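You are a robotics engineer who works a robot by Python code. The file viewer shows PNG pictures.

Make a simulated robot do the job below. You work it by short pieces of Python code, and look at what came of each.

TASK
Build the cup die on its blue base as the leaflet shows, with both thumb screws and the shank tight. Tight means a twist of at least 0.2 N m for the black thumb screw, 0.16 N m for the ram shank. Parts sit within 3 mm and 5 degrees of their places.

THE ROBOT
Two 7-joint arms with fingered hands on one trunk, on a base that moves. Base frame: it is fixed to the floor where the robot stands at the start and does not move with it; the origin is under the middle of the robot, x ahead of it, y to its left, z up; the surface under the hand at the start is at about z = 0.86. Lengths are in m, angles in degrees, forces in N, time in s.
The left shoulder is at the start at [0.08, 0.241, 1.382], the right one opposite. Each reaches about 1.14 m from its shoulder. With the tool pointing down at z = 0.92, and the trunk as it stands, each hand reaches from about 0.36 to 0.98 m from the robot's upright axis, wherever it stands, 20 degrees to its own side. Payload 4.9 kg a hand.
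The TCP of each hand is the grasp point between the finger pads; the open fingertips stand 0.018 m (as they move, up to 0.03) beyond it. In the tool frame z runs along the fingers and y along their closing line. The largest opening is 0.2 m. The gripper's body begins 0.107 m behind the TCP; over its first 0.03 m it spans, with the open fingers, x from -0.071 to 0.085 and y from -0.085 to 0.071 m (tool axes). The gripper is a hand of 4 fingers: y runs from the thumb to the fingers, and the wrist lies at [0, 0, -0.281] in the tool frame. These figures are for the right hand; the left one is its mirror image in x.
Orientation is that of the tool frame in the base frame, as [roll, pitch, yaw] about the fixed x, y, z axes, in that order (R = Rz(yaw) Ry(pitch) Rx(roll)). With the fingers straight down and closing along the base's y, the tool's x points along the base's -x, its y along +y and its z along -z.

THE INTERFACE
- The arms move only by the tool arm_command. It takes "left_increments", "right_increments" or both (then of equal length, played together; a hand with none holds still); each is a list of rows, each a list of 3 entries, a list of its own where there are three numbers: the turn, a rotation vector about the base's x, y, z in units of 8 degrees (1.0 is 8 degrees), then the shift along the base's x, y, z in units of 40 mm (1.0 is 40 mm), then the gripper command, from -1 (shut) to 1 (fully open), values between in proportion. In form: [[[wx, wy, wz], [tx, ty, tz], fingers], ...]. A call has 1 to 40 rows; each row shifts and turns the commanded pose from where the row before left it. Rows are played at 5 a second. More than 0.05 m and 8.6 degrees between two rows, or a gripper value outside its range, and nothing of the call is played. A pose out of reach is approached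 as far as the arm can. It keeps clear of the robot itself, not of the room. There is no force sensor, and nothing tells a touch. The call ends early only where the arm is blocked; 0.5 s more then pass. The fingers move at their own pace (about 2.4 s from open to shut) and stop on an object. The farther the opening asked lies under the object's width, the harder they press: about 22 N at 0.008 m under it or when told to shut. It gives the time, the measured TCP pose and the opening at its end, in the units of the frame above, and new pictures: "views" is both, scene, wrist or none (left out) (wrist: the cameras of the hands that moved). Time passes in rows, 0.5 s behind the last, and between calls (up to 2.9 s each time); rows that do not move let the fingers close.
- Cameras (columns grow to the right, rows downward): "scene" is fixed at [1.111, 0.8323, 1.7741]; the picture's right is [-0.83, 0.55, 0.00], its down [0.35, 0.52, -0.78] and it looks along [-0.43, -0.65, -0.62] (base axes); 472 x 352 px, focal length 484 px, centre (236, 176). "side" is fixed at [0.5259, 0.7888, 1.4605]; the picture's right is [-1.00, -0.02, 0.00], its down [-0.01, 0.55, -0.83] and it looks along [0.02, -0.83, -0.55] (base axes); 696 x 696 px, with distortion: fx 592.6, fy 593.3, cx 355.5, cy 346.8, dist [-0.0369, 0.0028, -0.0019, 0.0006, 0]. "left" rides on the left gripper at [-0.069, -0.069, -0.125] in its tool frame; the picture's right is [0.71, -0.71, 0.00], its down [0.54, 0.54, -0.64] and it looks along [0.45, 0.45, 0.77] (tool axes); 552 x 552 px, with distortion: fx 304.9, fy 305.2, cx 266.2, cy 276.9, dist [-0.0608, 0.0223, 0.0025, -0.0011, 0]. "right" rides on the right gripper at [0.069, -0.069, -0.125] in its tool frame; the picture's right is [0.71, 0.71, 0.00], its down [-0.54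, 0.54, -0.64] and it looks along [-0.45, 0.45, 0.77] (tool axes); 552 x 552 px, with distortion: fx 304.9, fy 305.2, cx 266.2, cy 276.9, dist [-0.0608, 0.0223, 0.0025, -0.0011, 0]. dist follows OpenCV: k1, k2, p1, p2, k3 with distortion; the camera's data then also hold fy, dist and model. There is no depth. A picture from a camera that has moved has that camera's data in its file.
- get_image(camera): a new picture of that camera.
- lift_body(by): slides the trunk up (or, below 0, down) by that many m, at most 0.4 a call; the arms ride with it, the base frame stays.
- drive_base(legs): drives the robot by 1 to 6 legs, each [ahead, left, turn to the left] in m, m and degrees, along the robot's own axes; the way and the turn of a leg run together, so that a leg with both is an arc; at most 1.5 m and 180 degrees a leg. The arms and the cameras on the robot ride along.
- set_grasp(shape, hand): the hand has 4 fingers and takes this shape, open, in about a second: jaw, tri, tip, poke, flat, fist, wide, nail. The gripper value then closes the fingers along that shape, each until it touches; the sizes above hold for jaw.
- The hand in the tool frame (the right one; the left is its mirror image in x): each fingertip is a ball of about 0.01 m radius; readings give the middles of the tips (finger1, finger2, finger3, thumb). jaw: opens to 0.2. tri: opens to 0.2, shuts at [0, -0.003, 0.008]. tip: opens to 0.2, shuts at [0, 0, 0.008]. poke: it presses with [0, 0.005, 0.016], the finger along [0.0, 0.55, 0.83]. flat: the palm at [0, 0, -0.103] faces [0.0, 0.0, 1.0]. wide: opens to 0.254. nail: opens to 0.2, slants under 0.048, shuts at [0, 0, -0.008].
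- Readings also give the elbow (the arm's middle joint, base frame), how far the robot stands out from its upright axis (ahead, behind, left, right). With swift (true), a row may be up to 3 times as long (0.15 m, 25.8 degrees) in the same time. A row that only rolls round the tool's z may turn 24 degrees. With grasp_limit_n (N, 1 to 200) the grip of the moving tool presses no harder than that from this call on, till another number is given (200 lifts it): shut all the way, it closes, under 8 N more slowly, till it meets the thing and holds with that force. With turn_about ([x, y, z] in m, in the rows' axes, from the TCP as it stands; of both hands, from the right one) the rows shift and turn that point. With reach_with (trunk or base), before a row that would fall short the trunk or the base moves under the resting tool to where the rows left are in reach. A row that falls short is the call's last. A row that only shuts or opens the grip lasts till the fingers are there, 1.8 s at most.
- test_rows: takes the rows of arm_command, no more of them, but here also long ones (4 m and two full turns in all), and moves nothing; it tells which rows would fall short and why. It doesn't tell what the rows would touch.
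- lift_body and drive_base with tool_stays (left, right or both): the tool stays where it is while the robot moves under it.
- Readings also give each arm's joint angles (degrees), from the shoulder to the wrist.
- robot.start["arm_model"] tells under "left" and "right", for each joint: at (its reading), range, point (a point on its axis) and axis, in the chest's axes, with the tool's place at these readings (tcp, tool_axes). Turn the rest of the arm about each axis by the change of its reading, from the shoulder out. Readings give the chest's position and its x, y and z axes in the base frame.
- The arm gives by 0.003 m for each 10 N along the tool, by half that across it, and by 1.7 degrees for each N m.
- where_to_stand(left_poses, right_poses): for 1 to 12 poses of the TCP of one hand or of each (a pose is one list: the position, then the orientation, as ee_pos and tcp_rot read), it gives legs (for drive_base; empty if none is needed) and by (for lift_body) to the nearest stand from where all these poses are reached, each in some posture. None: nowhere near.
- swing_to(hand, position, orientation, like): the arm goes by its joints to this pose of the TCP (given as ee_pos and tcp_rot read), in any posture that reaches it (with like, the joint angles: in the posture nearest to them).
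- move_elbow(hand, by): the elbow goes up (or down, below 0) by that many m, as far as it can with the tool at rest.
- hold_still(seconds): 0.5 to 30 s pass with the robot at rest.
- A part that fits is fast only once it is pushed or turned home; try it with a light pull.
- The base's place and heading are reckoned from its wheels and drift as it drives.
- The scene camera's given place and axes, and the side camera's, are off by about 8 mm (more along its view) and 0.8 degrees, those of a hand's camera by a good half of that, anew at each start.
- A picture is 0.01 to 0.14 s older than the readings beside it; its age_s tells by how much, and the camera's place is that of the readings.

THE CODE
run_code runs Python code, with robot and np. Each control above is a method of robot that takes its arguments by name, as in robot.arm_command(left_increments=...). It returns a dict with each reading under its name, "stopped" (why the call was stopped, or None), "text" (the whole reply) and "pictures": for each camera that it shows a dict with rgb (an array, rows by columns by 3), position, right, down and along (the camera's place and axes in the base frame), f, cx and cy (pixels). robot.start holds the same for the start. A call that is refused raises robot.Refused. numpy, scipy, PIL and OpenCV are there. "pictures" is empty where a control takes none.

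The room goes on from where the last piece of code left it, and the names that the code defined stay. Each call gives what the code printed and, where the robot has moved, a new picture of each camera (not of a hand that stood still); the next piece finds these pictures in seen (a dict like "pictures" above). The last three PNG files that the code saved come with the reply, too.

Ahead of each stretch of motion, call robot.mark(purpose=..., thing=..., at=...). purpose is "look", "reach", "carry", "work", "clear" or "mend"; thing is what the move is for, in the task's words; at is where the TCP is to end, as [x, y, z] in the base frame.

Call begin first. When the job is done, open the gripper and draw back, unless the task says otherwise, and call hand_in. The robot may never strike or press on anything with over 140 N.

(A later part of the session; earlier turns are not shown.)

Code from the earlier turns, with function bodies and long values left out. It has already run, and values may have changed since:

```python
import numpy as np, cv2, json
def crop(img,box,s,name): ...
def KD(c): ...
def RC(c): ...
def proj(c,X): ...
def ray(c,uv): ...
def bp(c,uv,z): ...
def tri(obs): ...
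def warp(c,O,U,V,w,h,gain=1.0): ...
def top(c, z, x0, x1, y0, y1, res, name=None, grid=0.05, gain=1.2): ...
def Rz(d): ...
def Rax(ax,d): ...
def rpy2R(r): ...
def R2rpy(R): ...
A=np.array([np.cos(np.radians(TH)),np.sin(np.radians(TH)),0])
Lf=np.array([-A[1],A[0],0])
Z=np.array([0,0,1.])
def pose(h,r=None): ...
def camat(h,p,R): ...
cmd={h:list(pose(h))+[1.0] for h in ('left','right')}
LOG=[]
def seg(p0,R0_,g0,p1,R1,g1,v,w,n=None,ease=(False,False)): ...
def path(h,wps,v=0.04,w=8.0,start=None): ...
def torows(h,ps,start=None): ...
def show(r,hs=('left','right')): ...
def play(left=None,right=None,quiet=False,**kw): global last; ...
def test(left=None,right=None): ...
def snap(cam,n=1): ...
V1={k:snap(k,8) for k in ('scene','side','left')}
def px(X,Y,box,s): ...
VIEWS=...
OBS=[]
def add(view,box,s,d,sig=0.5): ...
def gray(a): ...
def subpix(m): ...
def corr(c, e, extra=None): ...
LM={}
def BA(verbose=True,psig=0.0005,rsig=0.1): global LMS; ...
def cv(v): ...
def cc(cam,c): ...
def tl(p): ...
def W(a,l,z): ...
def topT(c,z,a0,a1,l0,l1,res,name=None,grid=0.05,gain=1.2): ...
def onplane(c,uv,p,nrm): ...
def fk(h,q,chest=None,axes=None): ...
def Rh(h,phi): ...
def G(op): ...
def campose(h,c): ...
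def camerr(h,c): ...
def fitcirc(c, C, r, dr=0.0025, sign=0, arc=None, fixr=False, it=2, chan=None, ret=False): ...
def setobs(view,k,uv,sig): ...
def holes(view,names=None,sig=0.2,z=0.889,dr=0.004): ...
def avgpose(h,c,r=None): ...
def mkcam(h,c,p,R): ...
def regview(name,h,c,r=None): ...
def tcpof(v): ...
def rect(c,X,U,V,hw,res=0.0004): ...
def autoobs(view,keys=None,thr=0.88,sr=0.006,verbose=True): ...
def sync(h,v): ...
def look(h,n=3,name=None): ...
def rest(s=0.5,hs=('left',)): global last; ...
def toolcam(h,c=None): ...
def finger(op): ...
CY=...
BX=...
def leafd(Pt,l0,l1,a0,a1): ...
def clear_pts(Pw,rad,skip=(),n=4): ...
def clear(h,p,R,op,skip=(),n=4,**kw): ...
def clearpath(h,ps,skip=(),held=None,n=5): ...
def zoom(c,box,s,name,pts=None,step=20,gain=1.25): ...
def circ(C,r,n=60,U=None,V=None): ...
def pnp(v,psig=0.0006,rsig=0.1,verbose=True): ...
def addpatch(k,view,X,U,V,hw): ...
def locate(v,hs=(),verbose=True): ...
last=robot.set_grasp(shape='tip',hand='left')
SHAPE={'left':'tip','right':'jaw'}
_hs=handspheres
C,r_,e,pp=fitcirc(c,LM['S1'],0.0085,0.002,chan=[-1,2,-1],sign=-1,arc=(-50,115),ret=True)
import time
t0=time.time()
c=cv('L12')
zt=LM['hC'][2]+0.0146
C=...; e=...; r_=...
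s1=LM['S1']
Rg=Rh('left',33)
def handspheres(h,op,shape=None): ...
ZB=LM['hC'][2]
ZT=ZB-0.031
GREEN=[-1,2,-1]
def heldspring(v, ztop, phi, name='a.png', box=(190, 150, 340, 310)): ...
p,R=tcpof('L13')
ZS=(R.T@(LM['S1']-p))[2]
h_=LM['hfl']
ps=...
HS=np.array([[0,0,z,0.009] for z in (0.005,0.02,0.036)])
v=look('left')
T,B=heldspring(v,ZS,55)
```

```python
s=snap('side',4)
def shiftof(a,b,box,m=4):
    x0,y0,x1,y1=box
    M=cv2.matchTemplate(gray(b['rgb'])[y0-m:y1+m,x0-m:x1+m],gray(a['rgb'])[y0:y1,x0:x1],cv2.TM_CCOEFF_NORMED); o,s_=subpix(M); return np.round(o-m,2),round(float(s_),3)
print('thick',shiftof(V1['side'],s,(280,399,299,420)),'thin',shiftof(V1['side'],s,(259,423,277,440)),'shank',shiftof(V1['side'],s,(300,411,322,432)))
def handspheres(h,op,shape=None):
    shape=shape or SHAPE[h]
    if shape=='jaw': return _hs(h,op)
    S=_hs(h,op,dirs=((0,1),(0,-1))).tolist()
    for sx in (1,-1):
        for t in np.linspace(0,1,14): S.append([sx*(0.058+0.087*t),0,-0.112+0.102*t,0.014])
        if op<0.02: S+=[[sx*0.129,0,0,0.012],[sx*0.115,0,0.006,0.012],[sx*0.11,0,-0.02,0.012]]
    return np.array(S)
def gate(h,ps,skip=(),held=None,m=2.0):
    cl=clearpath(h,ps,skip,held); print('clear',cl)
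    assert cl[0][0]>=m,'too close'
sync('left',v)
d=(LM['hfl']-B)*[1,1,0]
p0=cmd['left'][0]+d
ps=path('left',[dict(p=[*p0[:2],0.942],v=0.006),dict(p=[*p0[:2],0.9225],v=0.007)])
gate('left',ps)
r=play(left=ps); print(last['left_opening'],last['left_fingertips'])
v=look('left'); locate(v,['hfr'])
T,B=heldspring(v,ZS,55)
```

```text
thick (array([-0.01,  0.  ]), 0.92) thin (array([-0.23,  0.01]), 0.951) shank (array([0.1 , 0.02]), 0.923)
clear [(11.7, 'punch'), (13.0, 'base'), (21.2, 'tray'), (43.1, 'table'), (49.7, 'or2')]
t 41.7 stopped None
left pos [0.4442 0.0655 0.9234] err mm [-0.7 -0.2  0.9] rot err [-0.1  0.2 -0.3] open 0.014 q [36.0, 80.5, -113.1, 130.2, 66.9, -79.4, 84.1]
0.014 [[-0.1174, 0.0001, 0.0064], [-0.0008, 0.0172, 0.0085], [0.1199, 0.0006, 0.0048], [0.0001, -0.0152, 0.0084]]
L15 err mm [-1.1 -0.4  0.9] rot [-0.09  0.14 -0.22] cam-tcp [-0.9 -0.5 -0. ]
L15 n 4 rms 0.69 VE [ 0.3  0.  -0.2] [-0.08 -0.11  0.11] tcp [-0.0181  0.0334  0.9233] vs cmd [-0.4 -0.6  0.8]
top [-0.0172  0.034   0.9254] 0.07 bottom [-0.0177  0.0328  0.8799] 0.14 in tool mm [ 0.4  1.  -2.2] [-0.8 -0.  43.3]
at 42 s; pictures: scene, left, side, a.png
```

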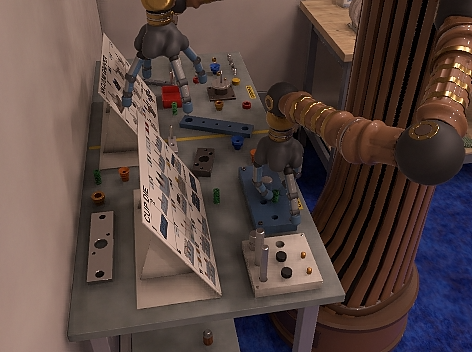

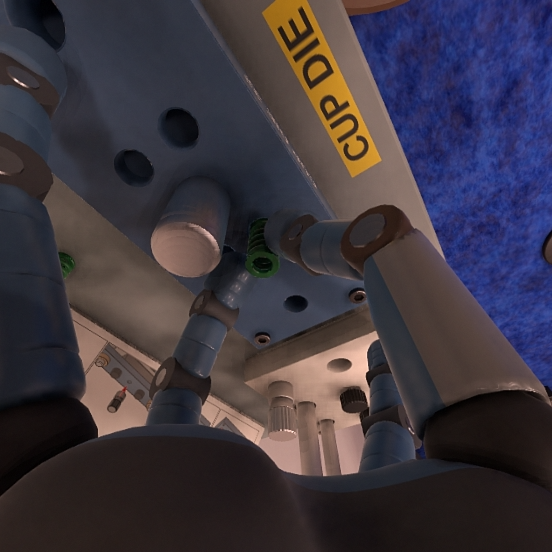

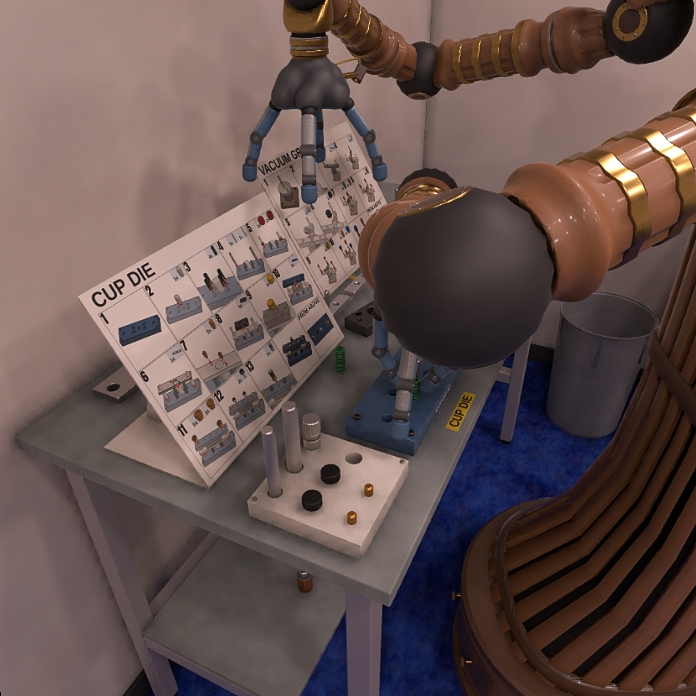

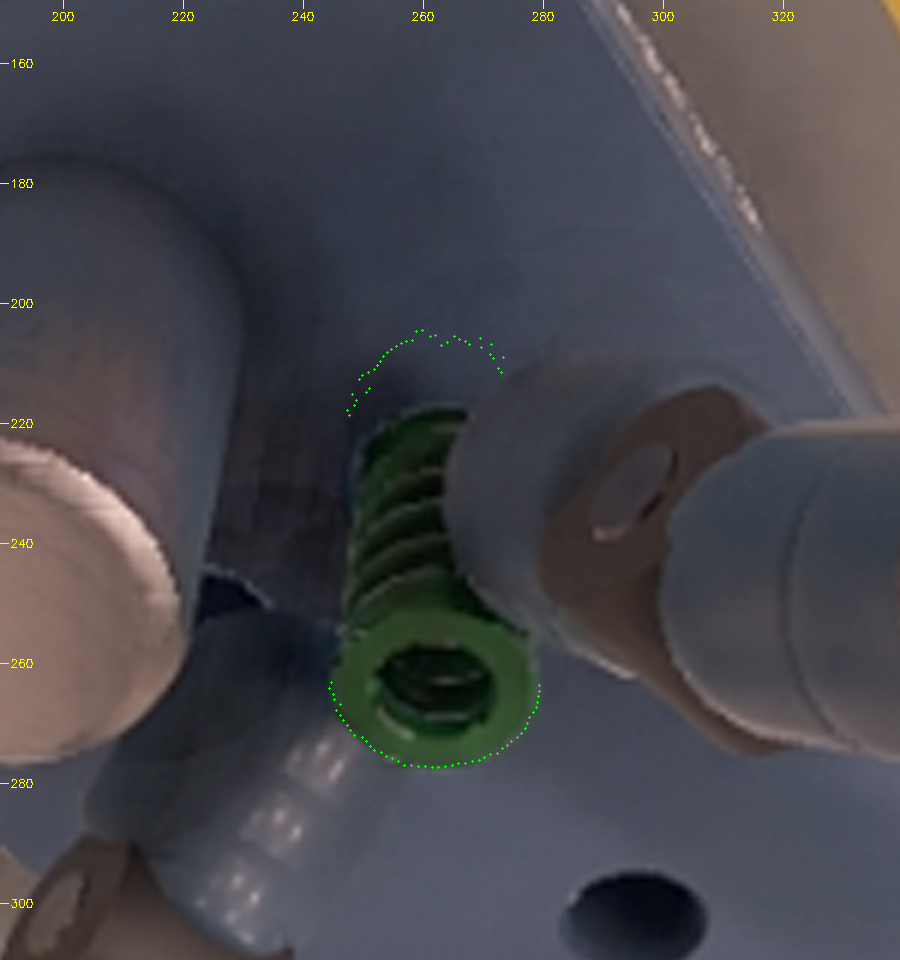

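```python
CY['punch']=(-0.0006,-0.0004,0.016,ZT,0.939); CY['sp_fl']=(-0.0172,0.0358,0.0088,ZT,0.924); CY['S2']=(0.1363,-0.0186,0.0088,ZT,0.907)
BX['base']=(-0.0005,-0.0004,0.054,0.13,0,ZT,ZB)
def lean(dirdeg,deg):
    # turn that leans the wrist toward table direction dirdeg
    u=np.cos(np.radians(dirdeg))*A+np.sin(np.radians(dirdeg))*Lf
    return Rax(np.cross(Z,u),deg)
PIN=np.array([0,0,0.008])
Rg=lean(180,7)@Rh('left',42); s2=LM['S2']
pg=np.array([s2[0],s2[1],0.898])-Rg@PIN
print(clear('left',pg,Rg,0.036,['S2']))
ph=pg-Rg[:,2]*0.05+[0,0,0]
robot.mark(purpose='clear',thing='spring',at=(cmd['left'][0]+[0,0,0.04]).tolist())
ps=path('left',[dict(d=0.001*Lf-0.002*Z,n=1,ease=False),dict(hold=1,g=G(0.034)),dict(hold=1),dict(d=[0,0,0.04],v=0.02,ease=False)])
gate('left',ps,['sp_fl'])
ps2=path('left',[dict(p=W(0.04,0.01,0.975),R=Rh('left',48),g=G(0.036),v=0.035,ease=False),dict(p=W(0.10,-0.012,0.968),R=Rg,v=0.035),dict(p=np.array([s2[0],s2[1],0.95])-Rg@PIN-0.006*A,v=0.025)],start=ps[-1])
gate('left',ps+ps2,['sp_fl','S2'])
play(left=ps,quiet=True)
robot.mark(purpose='reach',thing='spring',at=pg.tolist())
r=play(left=ps2); print(last['left_opening'],last['left_fingertips'])
v=look('left'); locate(v)
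c=cv(v)
C,r_,e,pp=fitcirc(c,LM['S2'],0.0088,0.002,chan=GREEN,sign=-1,arc=(-45,130),fixr=True,ret=True); print(tl(C),r_,e)
zoom(c,(130,60,400,330),4,'a.png',pts=list(pp)+list(proj(c,circ(LM['S2']*[1,1,0]+[0,0,ZT],0.0086,24))))
```

```text
[(12.2, 'leaf1'), (16.0, 'die'), (23.6, 'table'), (30.3, 'base')]
clear [(9.3, 'base'), (11.5, 'punch'), (19.0, 'tray'), (41.1, 'table'), (49.7, 'or2')]
clear [(9.3, 'base'), (11.5, 'punch'), (19.0, 'tray'), (41.1, 'table'), (43.7, 'leaf1')]
t 46.4 stopped None
left pos [ 0.5574 -0.0438  0.9567] err mm [ 0.5 -0.7 -1.2] rot err [-0.2  0.1 -0.1] open 0.0357 q [23.1, 82.9, -104.7, 114.2, 70.5, -77.1, 67.0]
0.0357 [[-0.1461, -0.0003, -0.013], [-0.0003, 0.0283, 0.0086], [0.1459, 0.0007, -0.0126], [0.0004, -0.0282, 0.0085]]
L16 err mm [ 0.1 -1.4 -1.1] rot [-0.1   0.11 -0.1 ] cam-tcp [-1.2 -1.6  0.3]
L16 n 4 rms 0.08 VE [-0.3  0.  -0. ] [-0.01  0.03  0.02] tcp [ 0.1296 -0.0199  0.9568] vs cmd [ 0.3 -1.3 -1.2]
[ 0.1363 -0.0197  0.9069] 0.0088 8.477141320575793e-05
at 46 s; pictures: scene, left, side, a.png
```

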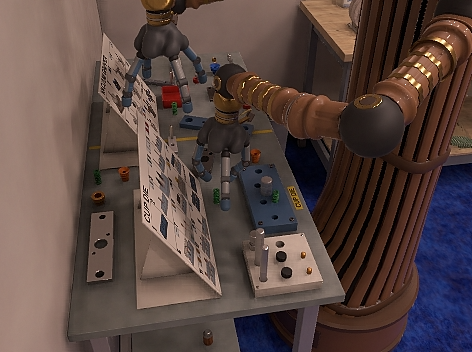

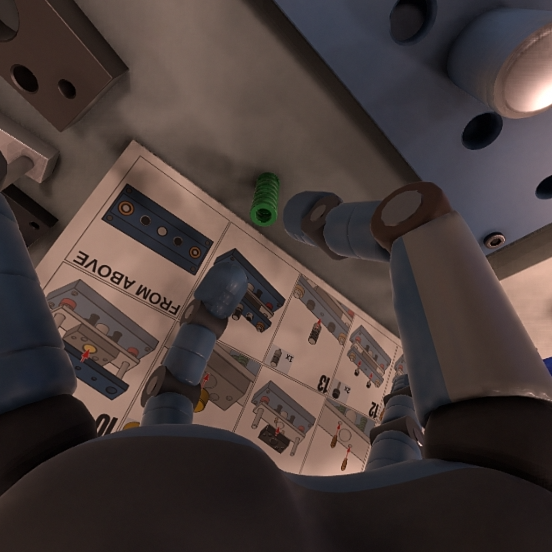

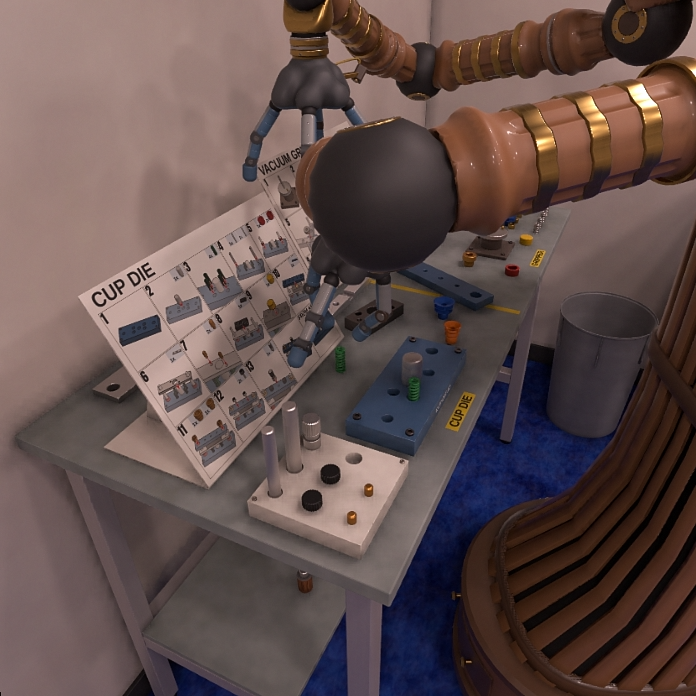

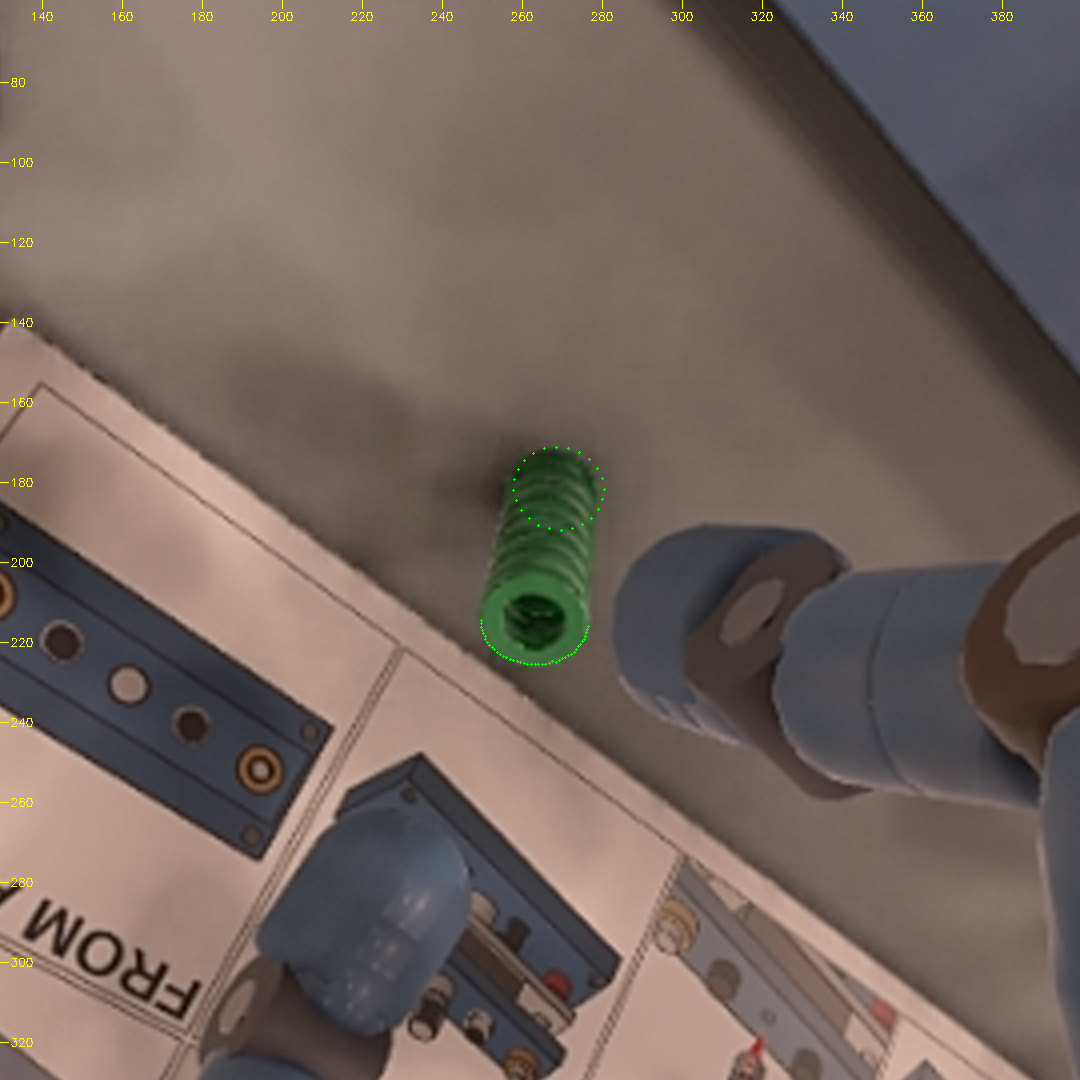

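```python
sync('left',v); LM['S2']=C
PINL=np.array([0.0006,0.001,0.008])
pg=np.array([C[0],C[1],0.898])-Rg@PINL
ps=path('left',[dict(p=pg+[0,0,0.022],R=Rg,v=0.02),dict(p=pg,v=0.015)])
gate('left',ps,['S2'])
ps+=[(ps[-1][0],Rg,-1.0)]*2
r=play(left=ps,grasp_limit_n=9); print(last['left_opening'],last['left_fingertips'])
v=look('left'); locate(v)
p,R=tcpof(v); ZS=(R.T@(LM['S2']-p))[2]
T,B=heldspring(v,ZS,42)
```

```text
clear [(13.0, 'leaf1'), (15.9, 'die'), (23.5, 'table'), (29.5, 'base'), (34.1, 'punch')]
t 50.0 stopped None
left pos [ 0.5606 -0.0466  0.9055] err mm [-0.1  0.1 -0.3] rot err [-0.2  0.1 -0. ] open 0.0132 q [22.1, 79.8, -108.7, 110.8, 66.6, -73.9, 66.5]
0.0132 [[-0.1292, 0.0003, 0.0002], [-0.0007, 0.0178, 0.0083], [0.128, -0.0001, 0.0006], [-0.0008, -0.0167, 0.0082]]
L17 err mm [-0.8 -0.3  0.3] rot [-0.12  0.12 -0.06] cam-tcp [-1.8 -1.   1.4]
L17 n 1 rms 0.09 VE [0.1 0.6 0.7] [ 0.07 -0.07  0.06] tcp [ 0.1336 -0.02    0.9069] vs cmd [-0.8  0.3  1.1]
top [ 0.1346 -0.0181  0.9066] 0.13 bottom [ 0.1386 -0.0181  0.8611] 0.12 in tool mm [2.  0.9 0.5] [ 2.  -0.6 46.1]
at 50 s; pictures: scene, left, side, a.png
```

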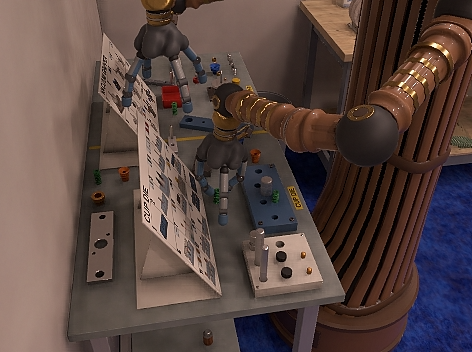

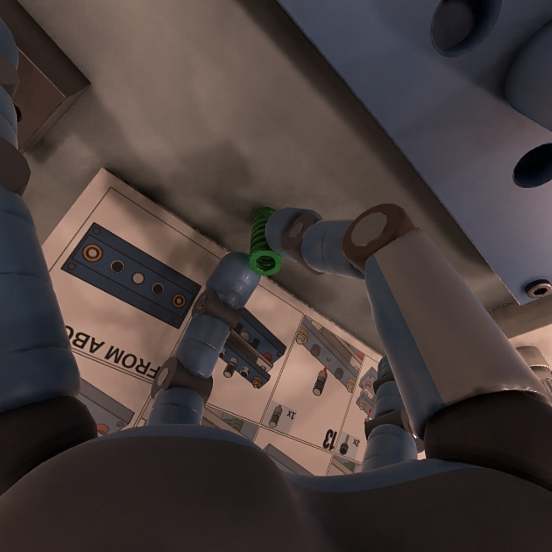

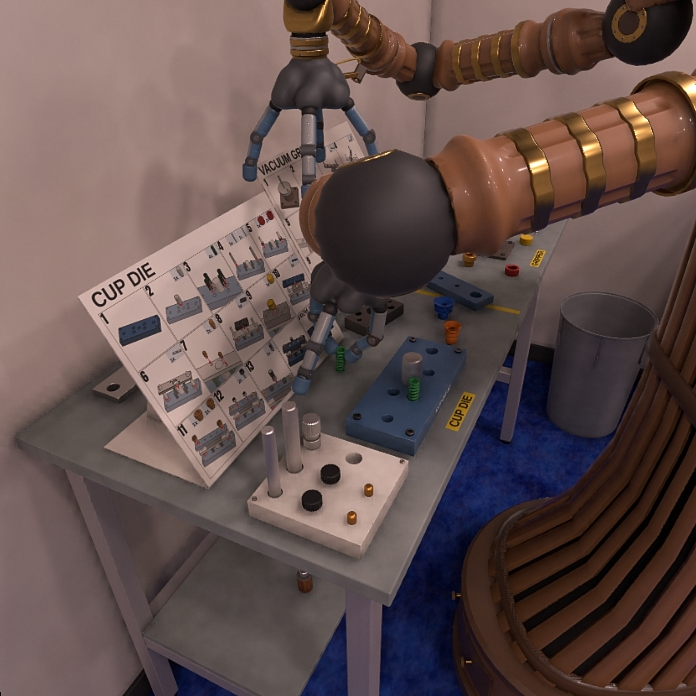

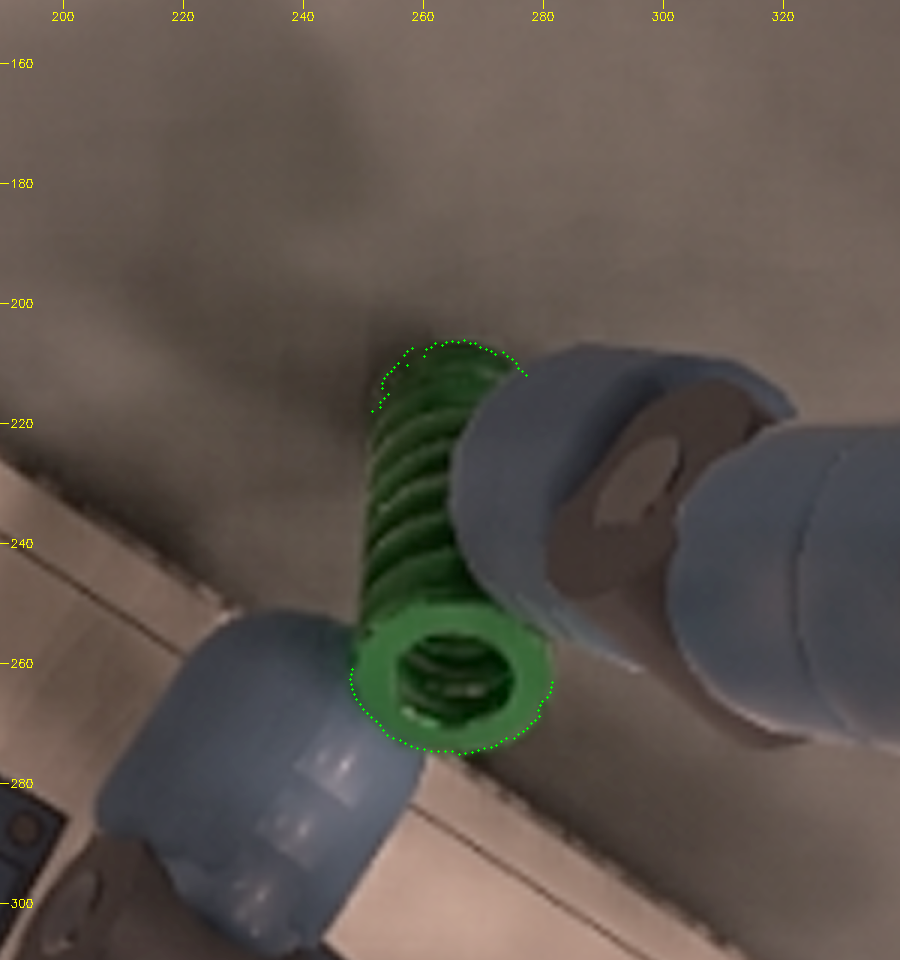

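```python
h_=LM['hbl']; del CY['S2']
Rp=Rh('left',-8)
pt=np.array([h_[0],h_[1],0.955])-Rp@np.array([0.002,0,0])
robot.mark(purpose='carry',thing='spring',at=[pt[0],pt[1],0.924])
ps=path('left',[dict(d=0.035*Z-0.004*A,v=0.02),dict(p=W(0.10,-0.005,0.968),R=Rh('left',30)),dict(p=W(0.035,0.03,0.968),R=Rh('left',0)),dict(p=pt,R=Rp,v=0.02)])
gate('left',ps,['table'],held=HS)
r=play(left=ps); print(last['left_opening'],last['left_fingertips'])
v=look('left'); locate(v,['hbl'])
T,B=heldspring(v,ZS,-8)
print('pocket',tl(h_))
c=cv(v); C,r_,e=fitcirc(c,W(-0.0172,0.0358,0.924),0.0088,0.003,chan=GREEN,sign=-1,arc=(-100,60),fixr=True); print('first spring',tl(C),e)
```

```text
clear [(6.7, 'die'), (8.3, 'punch'), (13.9, 'sp_fl'), (17.7, 'base'), (22.5, 'leaf1')]
t 53.1 stopped None
left pos [0.4747 0.0533 0.9549] err mm [ 0.4  0.5 -0.1] rot err [-0.1  0.2  0.4] open 0.0134 q [33.1, 88.4, -110.8, 127.5, 75.5, -74.5, 19.6]
0.0134 [[-0.1238, 0.0001, 0.0026], [-0.0007, 0.0178, 0.0083], [0.124, 0.0001, 0.0017], [-0.0008, -0.0167, 0.0082]]
L18 err mm [-0.1  0.4  0.6] rot [-0.16  0.18  0.36] cam-tcp [-1.3 -0.5  1.8]
L18 n 3 rms 0.23 VE [-0.1  0.4 -0.1] [ 0.01 -0.01  0.  ] tcp [0.0139 0.0351 0.9555] vs cmd [-0.6  0.6  0.5]
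top [0.0152 0.0361 0.9552] 0.09 bottom [0.0151 0.0364 0.9097] 0.09 in tool mm [1.6 0.  0.3] [ 2.  -0.4 45.8]
pocket [0.016  0.0357 0.8924]
first spring [-0.0176  0.0351  0.924 ] 7.002986148063004e-05
at 53 s; pictures: scene, left, side, a.png
```

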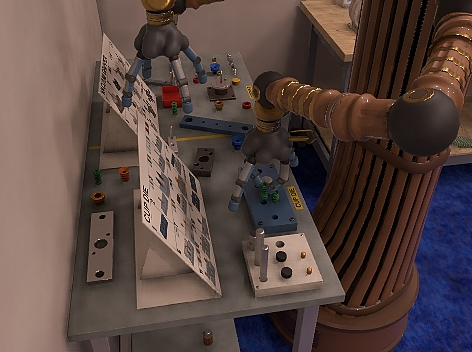

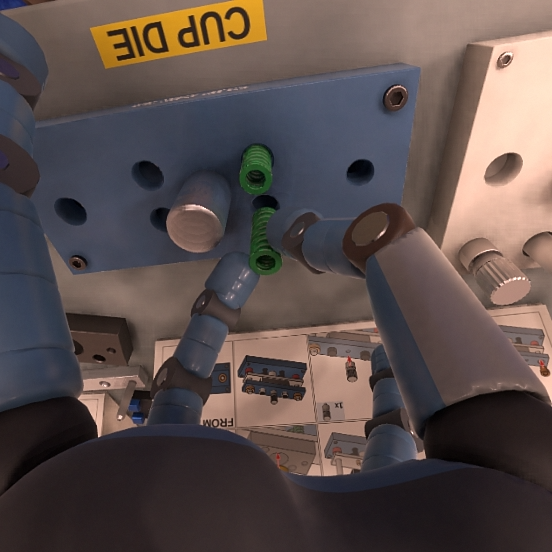

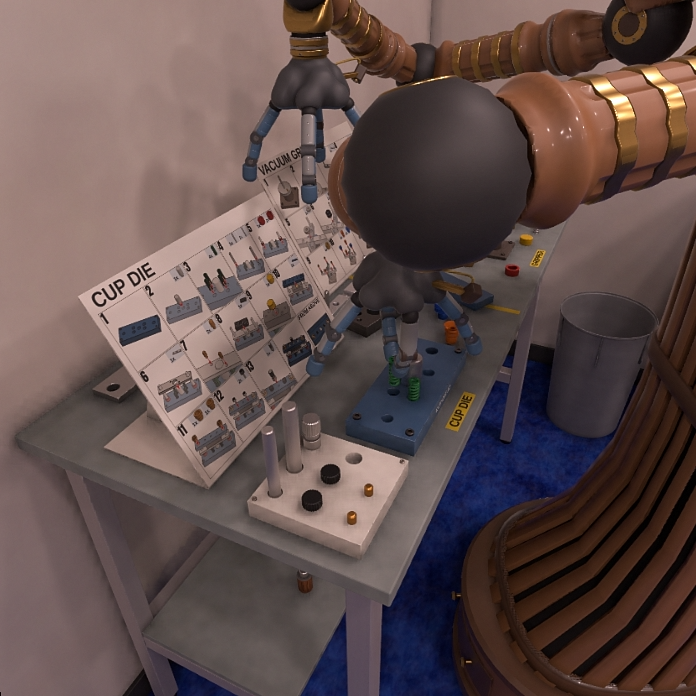

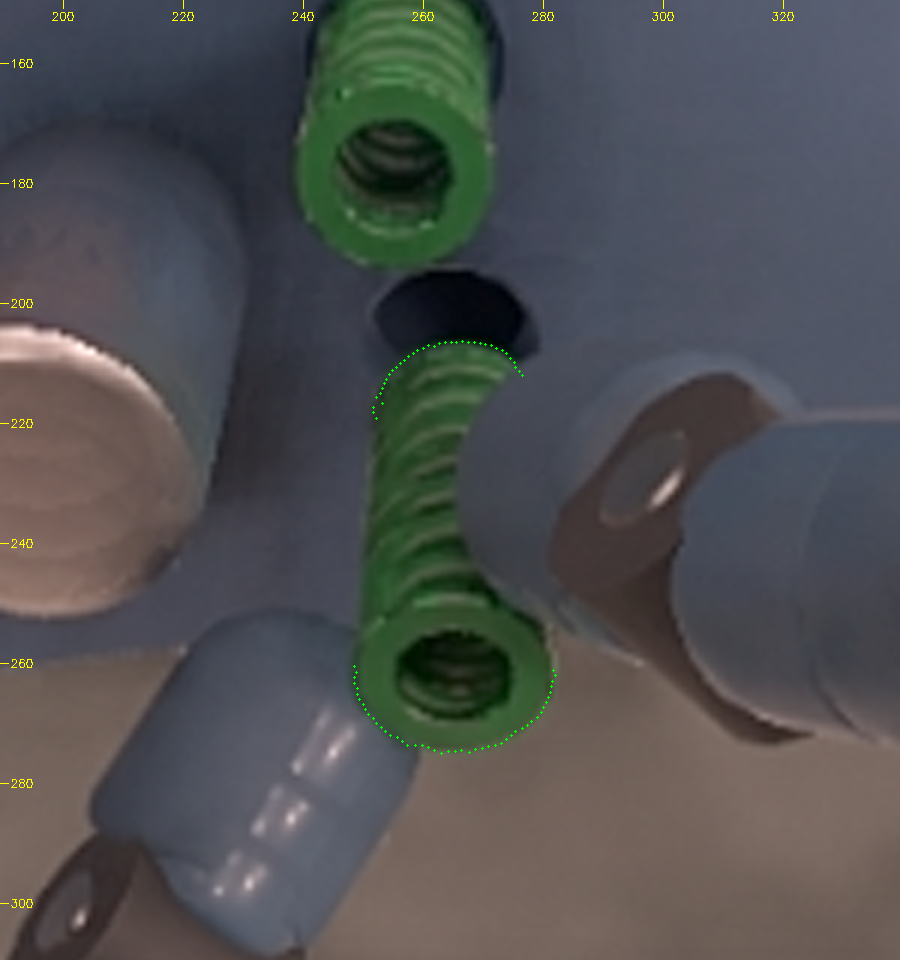

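```python
sync('left',v)
p0=cmd['left'][0]+(LM['hbl']-B)*[1,1,0]
ps=path('left',[dict(p=[*p0[:2],0.944],v=0.007),dict(p=[*p0[:2],0.9235],v=0.007)])
gate('left',ps)
r=play(left=ps); print(last['left_opening'],last['left_fingertips'])
v=look('left'); locate(v,['hL','hfr'])
T,B=heldspring(v,ZS,-8)
```

```text
clear [(4.8, 'sp_fl'), (6.5, 'punch'), (12.6, 'base'), (44.5, 'table'), (53.2, 'tray')]
t 55.1 stopped None
left pos [0.4746 0.0521 0.9247] err mm [ 0.  -0.4  1.2] rot err [-0.   0.2 -0.6] open 0.0135 q [32.2, 86.5, -113.9, 125.7, 72.6, -72.8, 19.2]
0.0135 [[-0.1259, -0.0003, 0.0009], [-0.0007, 0.0178, 0.0083], [0.1261, 0.0006, 0.0012], [-0.0008, -0.0167, 0.0082]]
L19 err mm [-0.3 -1.5  1.4] rot [-0.01  0.12 -0.54] cam-tcp [-0.6 -2.5  0.6]
L19 n 3 rms 0.1 VE [ 0.2  0.9 -0.3] [ 0.07 -0.07  0.01] tcp [0.015  0.034  0.9246] vs cmd [ 0.3 -0.3  1.1]
top [0.0163 0.035  0.9243] 0.07 bottom [0.0164 0.0376 0.8788] 0.25 in tool mm [1.6 0.  0.3] [ 3.4 -2.1 45.8]
at 55 s; pictures: scene, left, side, a.png
```

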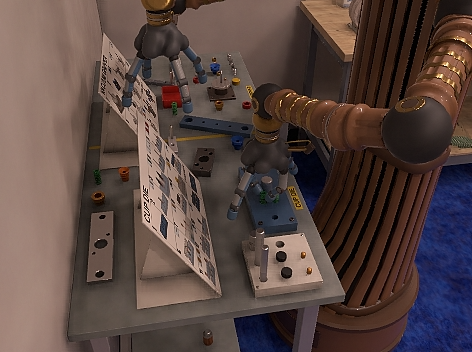

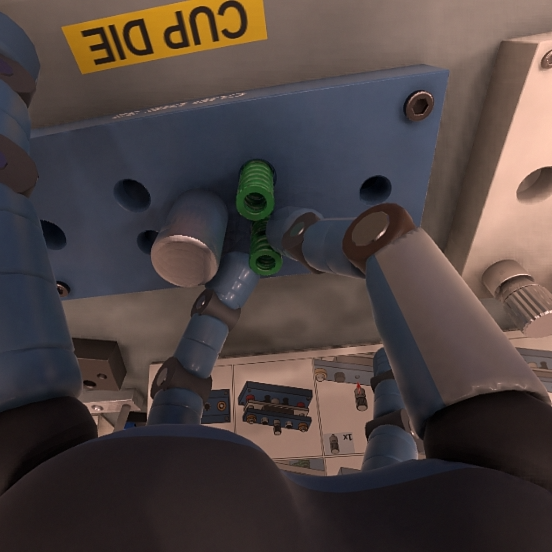

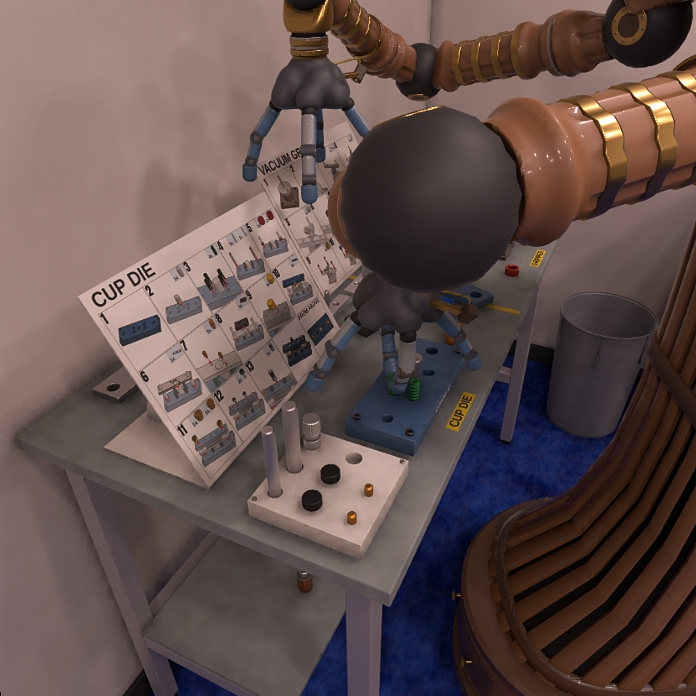

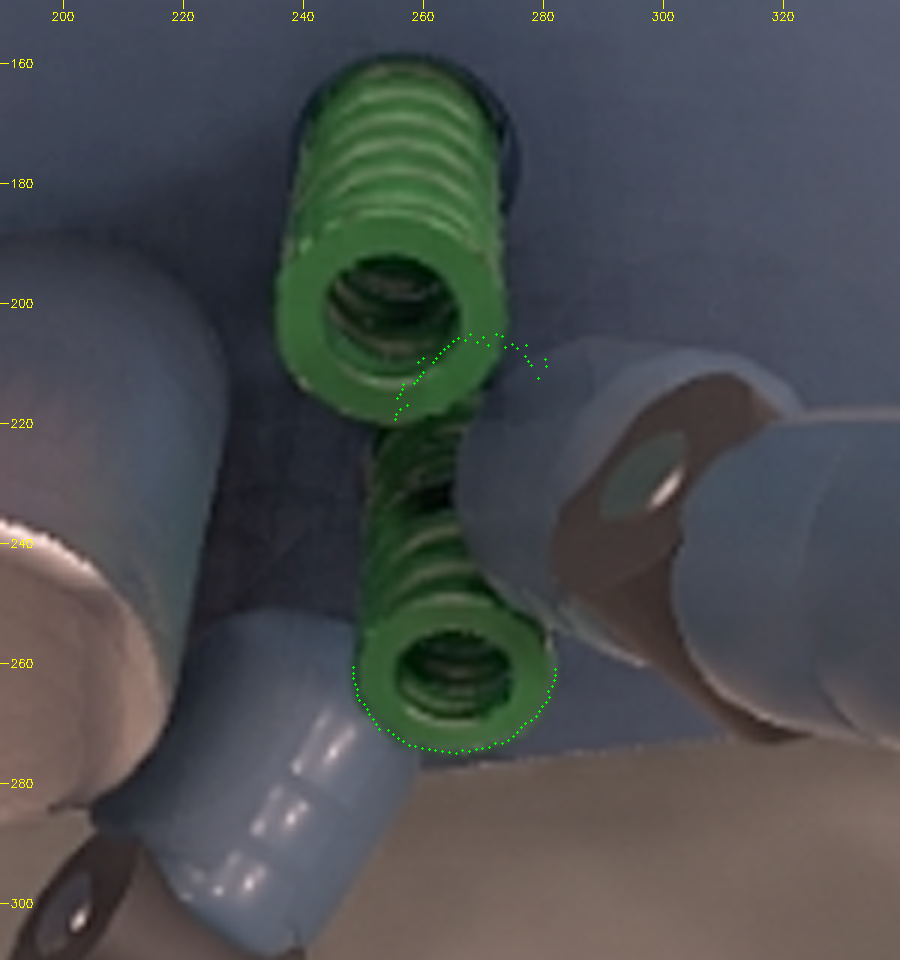

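```python
CY['sp_bl']=(0.016,0.0357,0.0088,ZT,0.924)
pw=W(0.06,0.29,1.06)
robot.mark(purpose='clear',thing='spring',at=pw.tolist())
ps=path('left',[dict(d=0.0005*Lf-0.0012*Z,n=1,ease=False),dict(hold=1,g=G(0.032)),dict(hold=1),dict(d=[0,0,0.04],v=0.02),dict(p=W(0.025,0.07,1.03),g=G(0.06),v=0.04),dict(p=W(0.04,0.15,1.06),R=Rh('left',-25),g=G(0.1)),dict(p=pw,R=Rh('left',-60),g=G(0.16))])
gate('left',ps,['sp_bl'])
r=play(left=ps)
last=robot.set_grasp(shape='jaw',hand='left'); LOG.append(last); cmd['left'][2]=1.0; SHAPE['left']='jaw'
v=look('left'); locate(v,['hL','hR'])
sc=cc('scene',snap('scene',4)); sd=cc('side',snap('side',4)); V2=dict(scene=sc,side=sd)
zoom(sc,(75,150,150,225),12,'a.png',step=10,gain=1.5)
zoom(cv('R0'),(80,130,220,270),7,'b.png',step=10,gain=1.5)
zoom(sd,(370,340,460,420),10,'c.png',step=10,gain=1.4)
```

```text
clear [(5.0, 'sp_fl'), (6.7, 'punch'), (11.4, 'base'), (43.2, 'table'), (48.7, 'thin')]
t 59.9 stopped None
left pos [0.6226 0.2675 1.0606] err mm [0.8 1.1 0.6] rot err [-0.  -0.  -0.3] open 0.1439 q [55.5, 97.1, -101.3, 114.0, 91.7, -76.8, -72.1]
L20 err mm [0.4 1.4 0.6] rot [-0.01  0.01 -0.26] cam-tcp [-1.   0.4 -0.3]
L20 n 10 rms 0.08 VE [-0.4 -1.1 -0.8] [ 0.03 -0.03 -0.02] tcp [0.0599 0.2903 1.0598] vs cmd [-0.1  0.3 -0.2]
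at 61 s; pictures: scene, left, side, a.png, b.png, c.png
```

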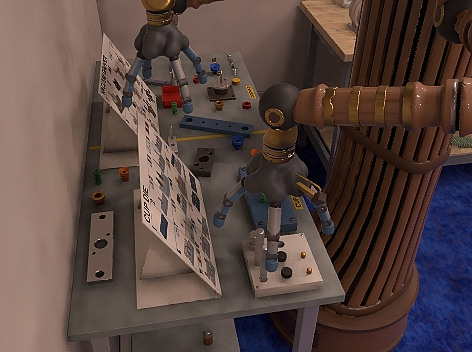

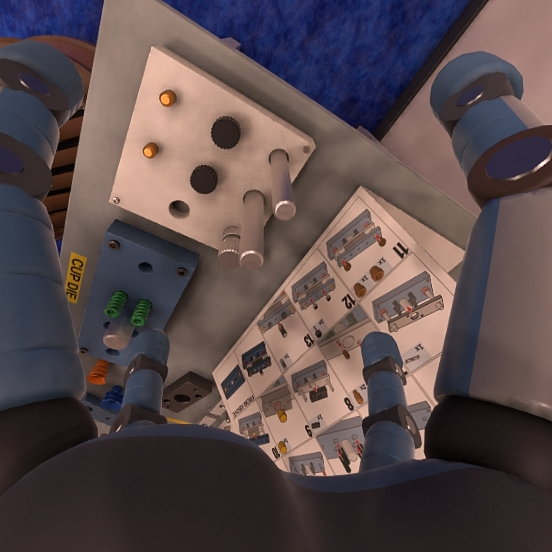

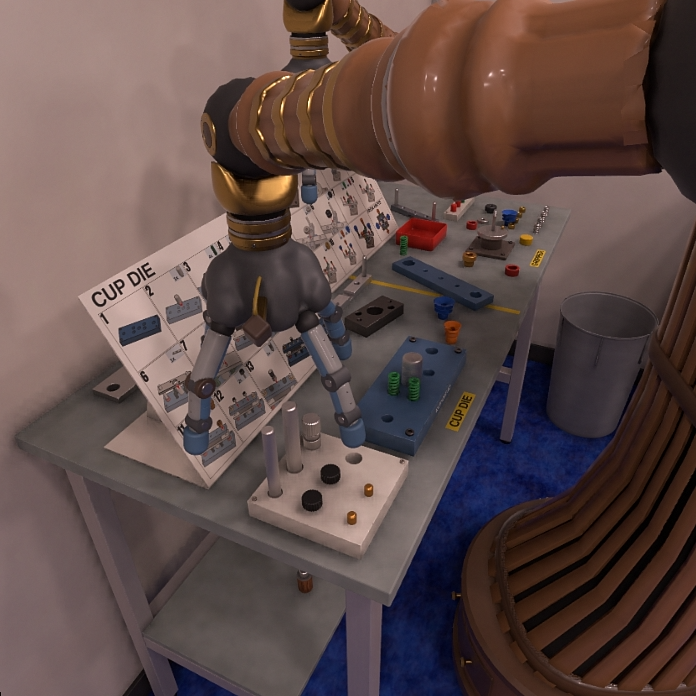

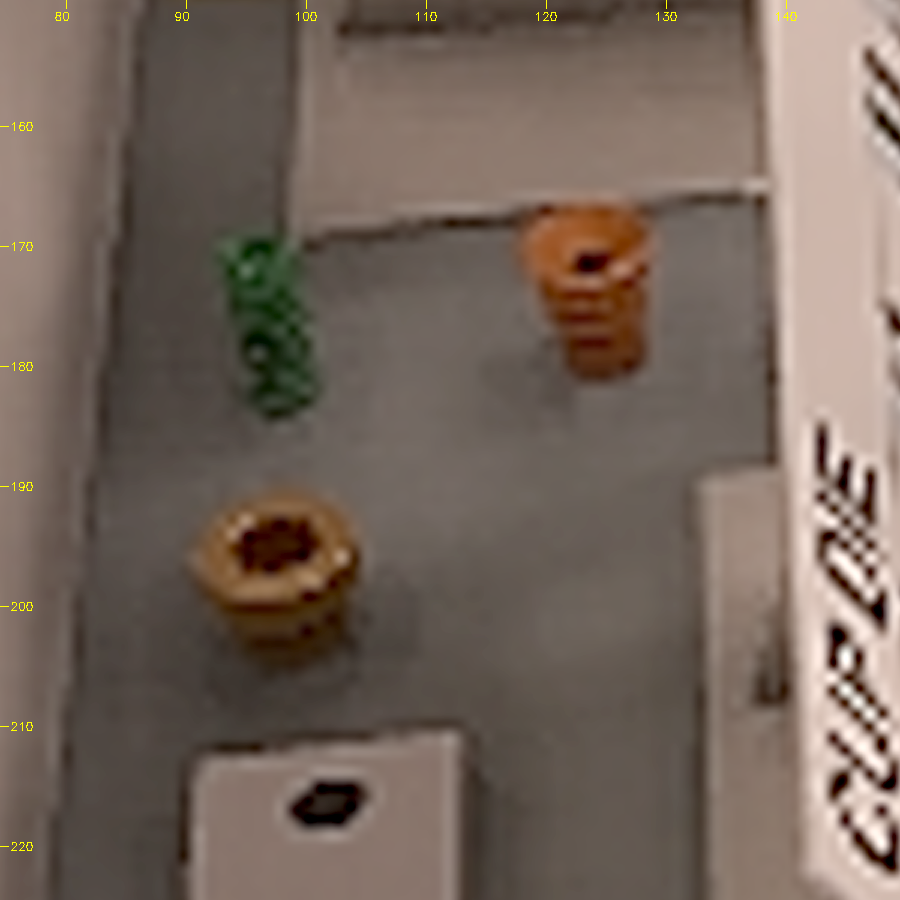

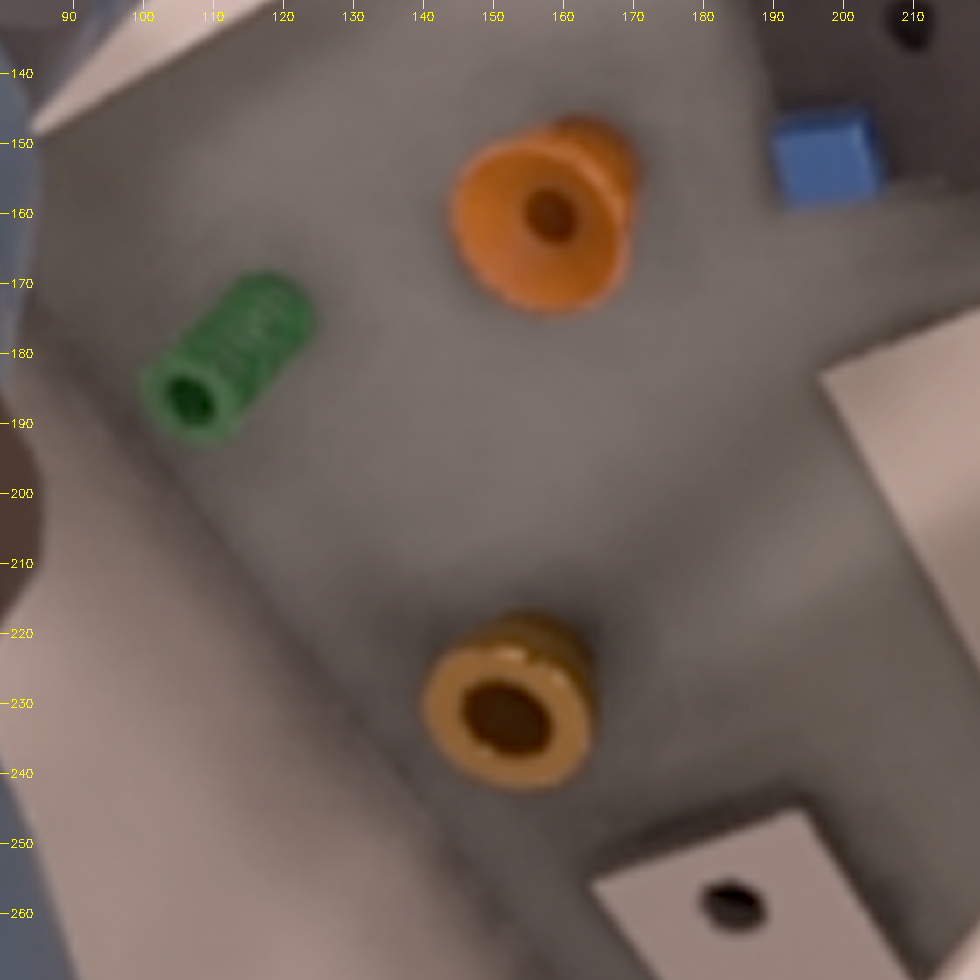

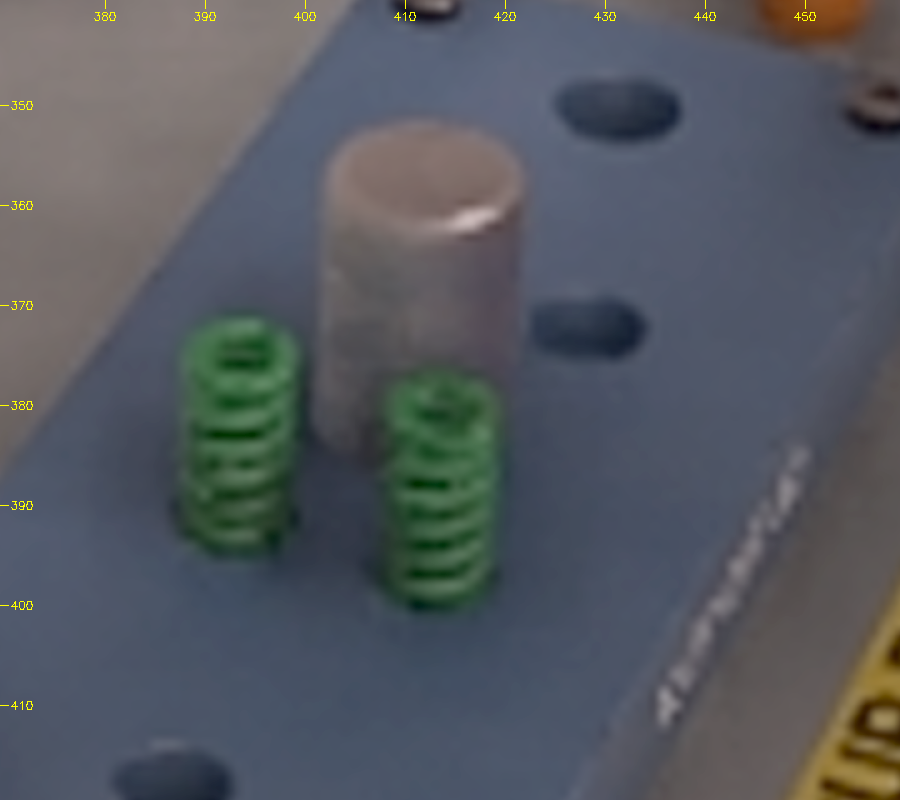

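```python
add('scene',(75,150),12,dict(S3=(258,257),B1=(276,545),or1=(588,243),pR=(328,804),pc1=(459,731),pc2=(196,757),f1c=(699,479)),sig=0.4)
add('R0',(80,130),7,dict(S3=(191,400),B1=(507,717),or1=(540,226),pR=(732,906),pc1=(803,808),pc2=(590,884),f1c=(818,377)),sig=0.3)
for k in ('S3','B1','or1','pR','pc1','pc2','f1c'):
    X,e=tri([(cv(o[0]),o[2]) for o in OBS if o[1]==k]); LM[k]=X; print(k,tl(X),e)
BX['wall']=(0.716,-0.3,0.2,2,0,0,2.5)
CY['S3']=(*tl(LM['S3'])[:2],0.0088,ZT,0.907); CY['B1']=(*tl(LM['B1'])[:2],0.02,ZT,0.895); CY['or1']=(*tl(LM['or1'])[:2],0.017,ZT,0.905)
BX['strut2']=(0.37,-0.31,0.095,0.005,0,ZT,1.06); BX['strut1']=(0.30,-0.025,0.06,0.005,0,ZT,1.04); BX['strut1b']=(0.30,0.225,0.06,0.005,0,ZT,1.04)
res=[]
for phi in range(-40,41,10):
  for ld in (150,165,180,195):
    for ln in (8,12,16):
        R=lean(ld,ln)@Rh('right',phi); p=np.array([*LM['S3'][:2],0.899])-R@PIN
        cl=clear('right',p,R,0.038,['S3','table'],3); res.append((cl[0][0],phi,ld,ln,cl))
for ln in (8,12,16):
    for x in sorted([r_ for r_ in res if r_[3]==ln],key=lambda x:-x[0])[:4]: print(x)
```

```text
S3 [ 0.4663 -0.1622  0.906 ] [array([0.1, 0.1]), array([-0.3,  0.1])]
B1 [ 0.4606 -0.0726  0.8896] [array([0.3, 0.1]), array([-0.5,  0.2])]
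or1 [ 0.3889 -0.1645  0.8984] [array([0.2, 0.1]), array([-0.4,  0.1])]
pR [0.4493 0.0002 0.8737] [array([0.1, 0. ]), array([-0.2,  0.1])]
pc1 [ 0.4201 -0.0189  0.8735] [array([0.4, 0.1]), array([-0.7,  0.3])]
pc2 [ 0.4782 -0.0187  0.8749] [array([0.3, 0.1]), array([-0.5,  0.2])]
f1c [ 0.3671 -0.1095  0.8658] [array([0.1, 0. ]), array([-0.3,  0.1])]
(-4.8, 0, 180, 8, [(-4.8, 'wall'), (17.9, 'leaf2'), (25.3, 'or1')])
(-5.2, 0, 165, 8, [(-5.2, 'wall'), (20.8, 'leaf2'), (25.3, 'or1')])
(-5.2, 0, 195, 8, [(-5.2, 'wall'), (14.9, 'leaf2'), (25.5, 'or1')])
(-6.2, 0, 150, 8, [(-6.2, 'wall'), (24.4, 'leaf2'), (25.6, 'or1')])
(-0.5, 0, 180, 12, [(-0.5, 'wall'), (13.5, 'leaf2'), (23.5, 'or1')])
(-1.2, 0, 165, 12, [(-1.2, 'wall'), (18.3, 'leaf2'), (23.5, 'or1')])
(-1.2, 0, 195, 12, [(-1.2, 'wall'), (10.6, 'leaf2'), (23.9, 'or1')])
(-2.8, 0, 150, 12, [(-2.8, 'wall'), (23.9, 'or1'), (24.2, 'leaf2')])
(4.0, 0, 180, 16, [(4.0, 'wall'), (9.9, 'leaf2'), (21.6, 'or1')])
(2.9, 0, 165, 16, [(2.9, 'wall'), (16.9, 'leaf2'), (21.5, 'or1')])
(2.9, 0, 195, 16, [(2.9, 'wall'), (5.7, 'leaf2'), (22.3, 'or1')])
(0.7, 0, 150, 16, [(0.7, 'wall'), (22.2, 'or1'), (25.1, 'leaf2')])
at 61 s; pictures: none, as the robot has not moved
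```

```python
def leafd(Pt,l0,l1,a0,a1):
    a0-=0.001;a1-=0.002
    u=np.array([a1-a0,1.123-ZT]); Ln=np.linalg.norm(u); u/=Ln
    s=(Pt[:,0]-a0)*u[0]+(Pt[:,2]-ZT)*u[1]; t=(Pt[:,0]-a0)*u[1]-(Pt[:,2]-ZT)*u[0]
    return np.sqrt((t-0.001)**2+np.maximum(np.maximum(-s,s-Ln),0)**2+np.maximum(np.maximum(l0-Pt[:,1],Pt[:,1]-l1),0)**2)-0.003
def forearm(h,p=None,R=None,elbow=None):
    if p is None: p,R=pose(h)
    e=np.array(last[h+'_elbow'] if elbow is None else elbow); w=p-0.281*R[:,2]
    t=np.linspace(0,1,20)[:,None]; return clear_pts(w+(e-w)*t,0.043+0.017*t[:,0],(),3)
Rg=lean(168,18)@Rh('right',-90); pg=np.array([*LM['S3'][:2],0.895])-Rg@PIN
print(clear('right',pg,Rg,0.036,['S3','table'],4))
wps=[dict(p=W(0.33,-0.125,1.175),R=Rh('right',-40),g=G(0.04),n=14),dict(p=W(0.425,-0.10,1.16),R=lean(168,3)@Rh('right',-90),g=G(0.036)),dict(p=W(0.44,-0.11,1.06),R=lean(168,7)@Rh('right',-90),v=0.035),dict(p=W(0.45,-0.135,0.985),R=lean(168,14)@Rh('right',-90),v=0.03)]
ps=path('right',wps); print(len(ps))
print(clearpath('right',ps))
ps2=path('right',[dict(p=pg+[0,0,0.035],R=Rg,v=0.02),dict(p=pg,v=0.015)],start=ps[-1]); 
sv=cmd['right']; cmd['right']=list(ps[-1]); print(clearpath('right',ps2,['S3'])); cmd['right']=sv
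t=test(right=ps); t=test(right=[ps[i] for i in (3,6,9,12,14,17,21,24,len(ps)-1)]+ps2)
```

```text
[(5.9, 'wall'), (15.2, 'leaf2'), (19.0, 'or1'), (34.1, 'leaf1')]
30
[(16.0, 'wall'), (23.1, 'leaf1'), (27.5, 'leaf2'), (40.7, 'strut1'), (60.8, 'S3')]
[(5.9, 'wall'), (8.1, 'leaf2'), (16.7, 'table'), (19.0, 'or1'), (34.1, 'leaf1')]
every row is in reach
right fingertips at the last pose, as now bent (base frame): [[0.901, -0.245, 0.991], [0.836, -0.385, 0.999], [0.699, -0.323, 0.963], [0.763, -0.183, 0.955]]
every row is in reach
right fingertips at the last pose, as now bent (base frame): [[0.902, -0.274, 0.913], [0.837, -0.413, 0.923], [0.703, -0.354, 0.877], [0.768, -0.214, 0.867]]
at 61 s; pictures: scene, side
```

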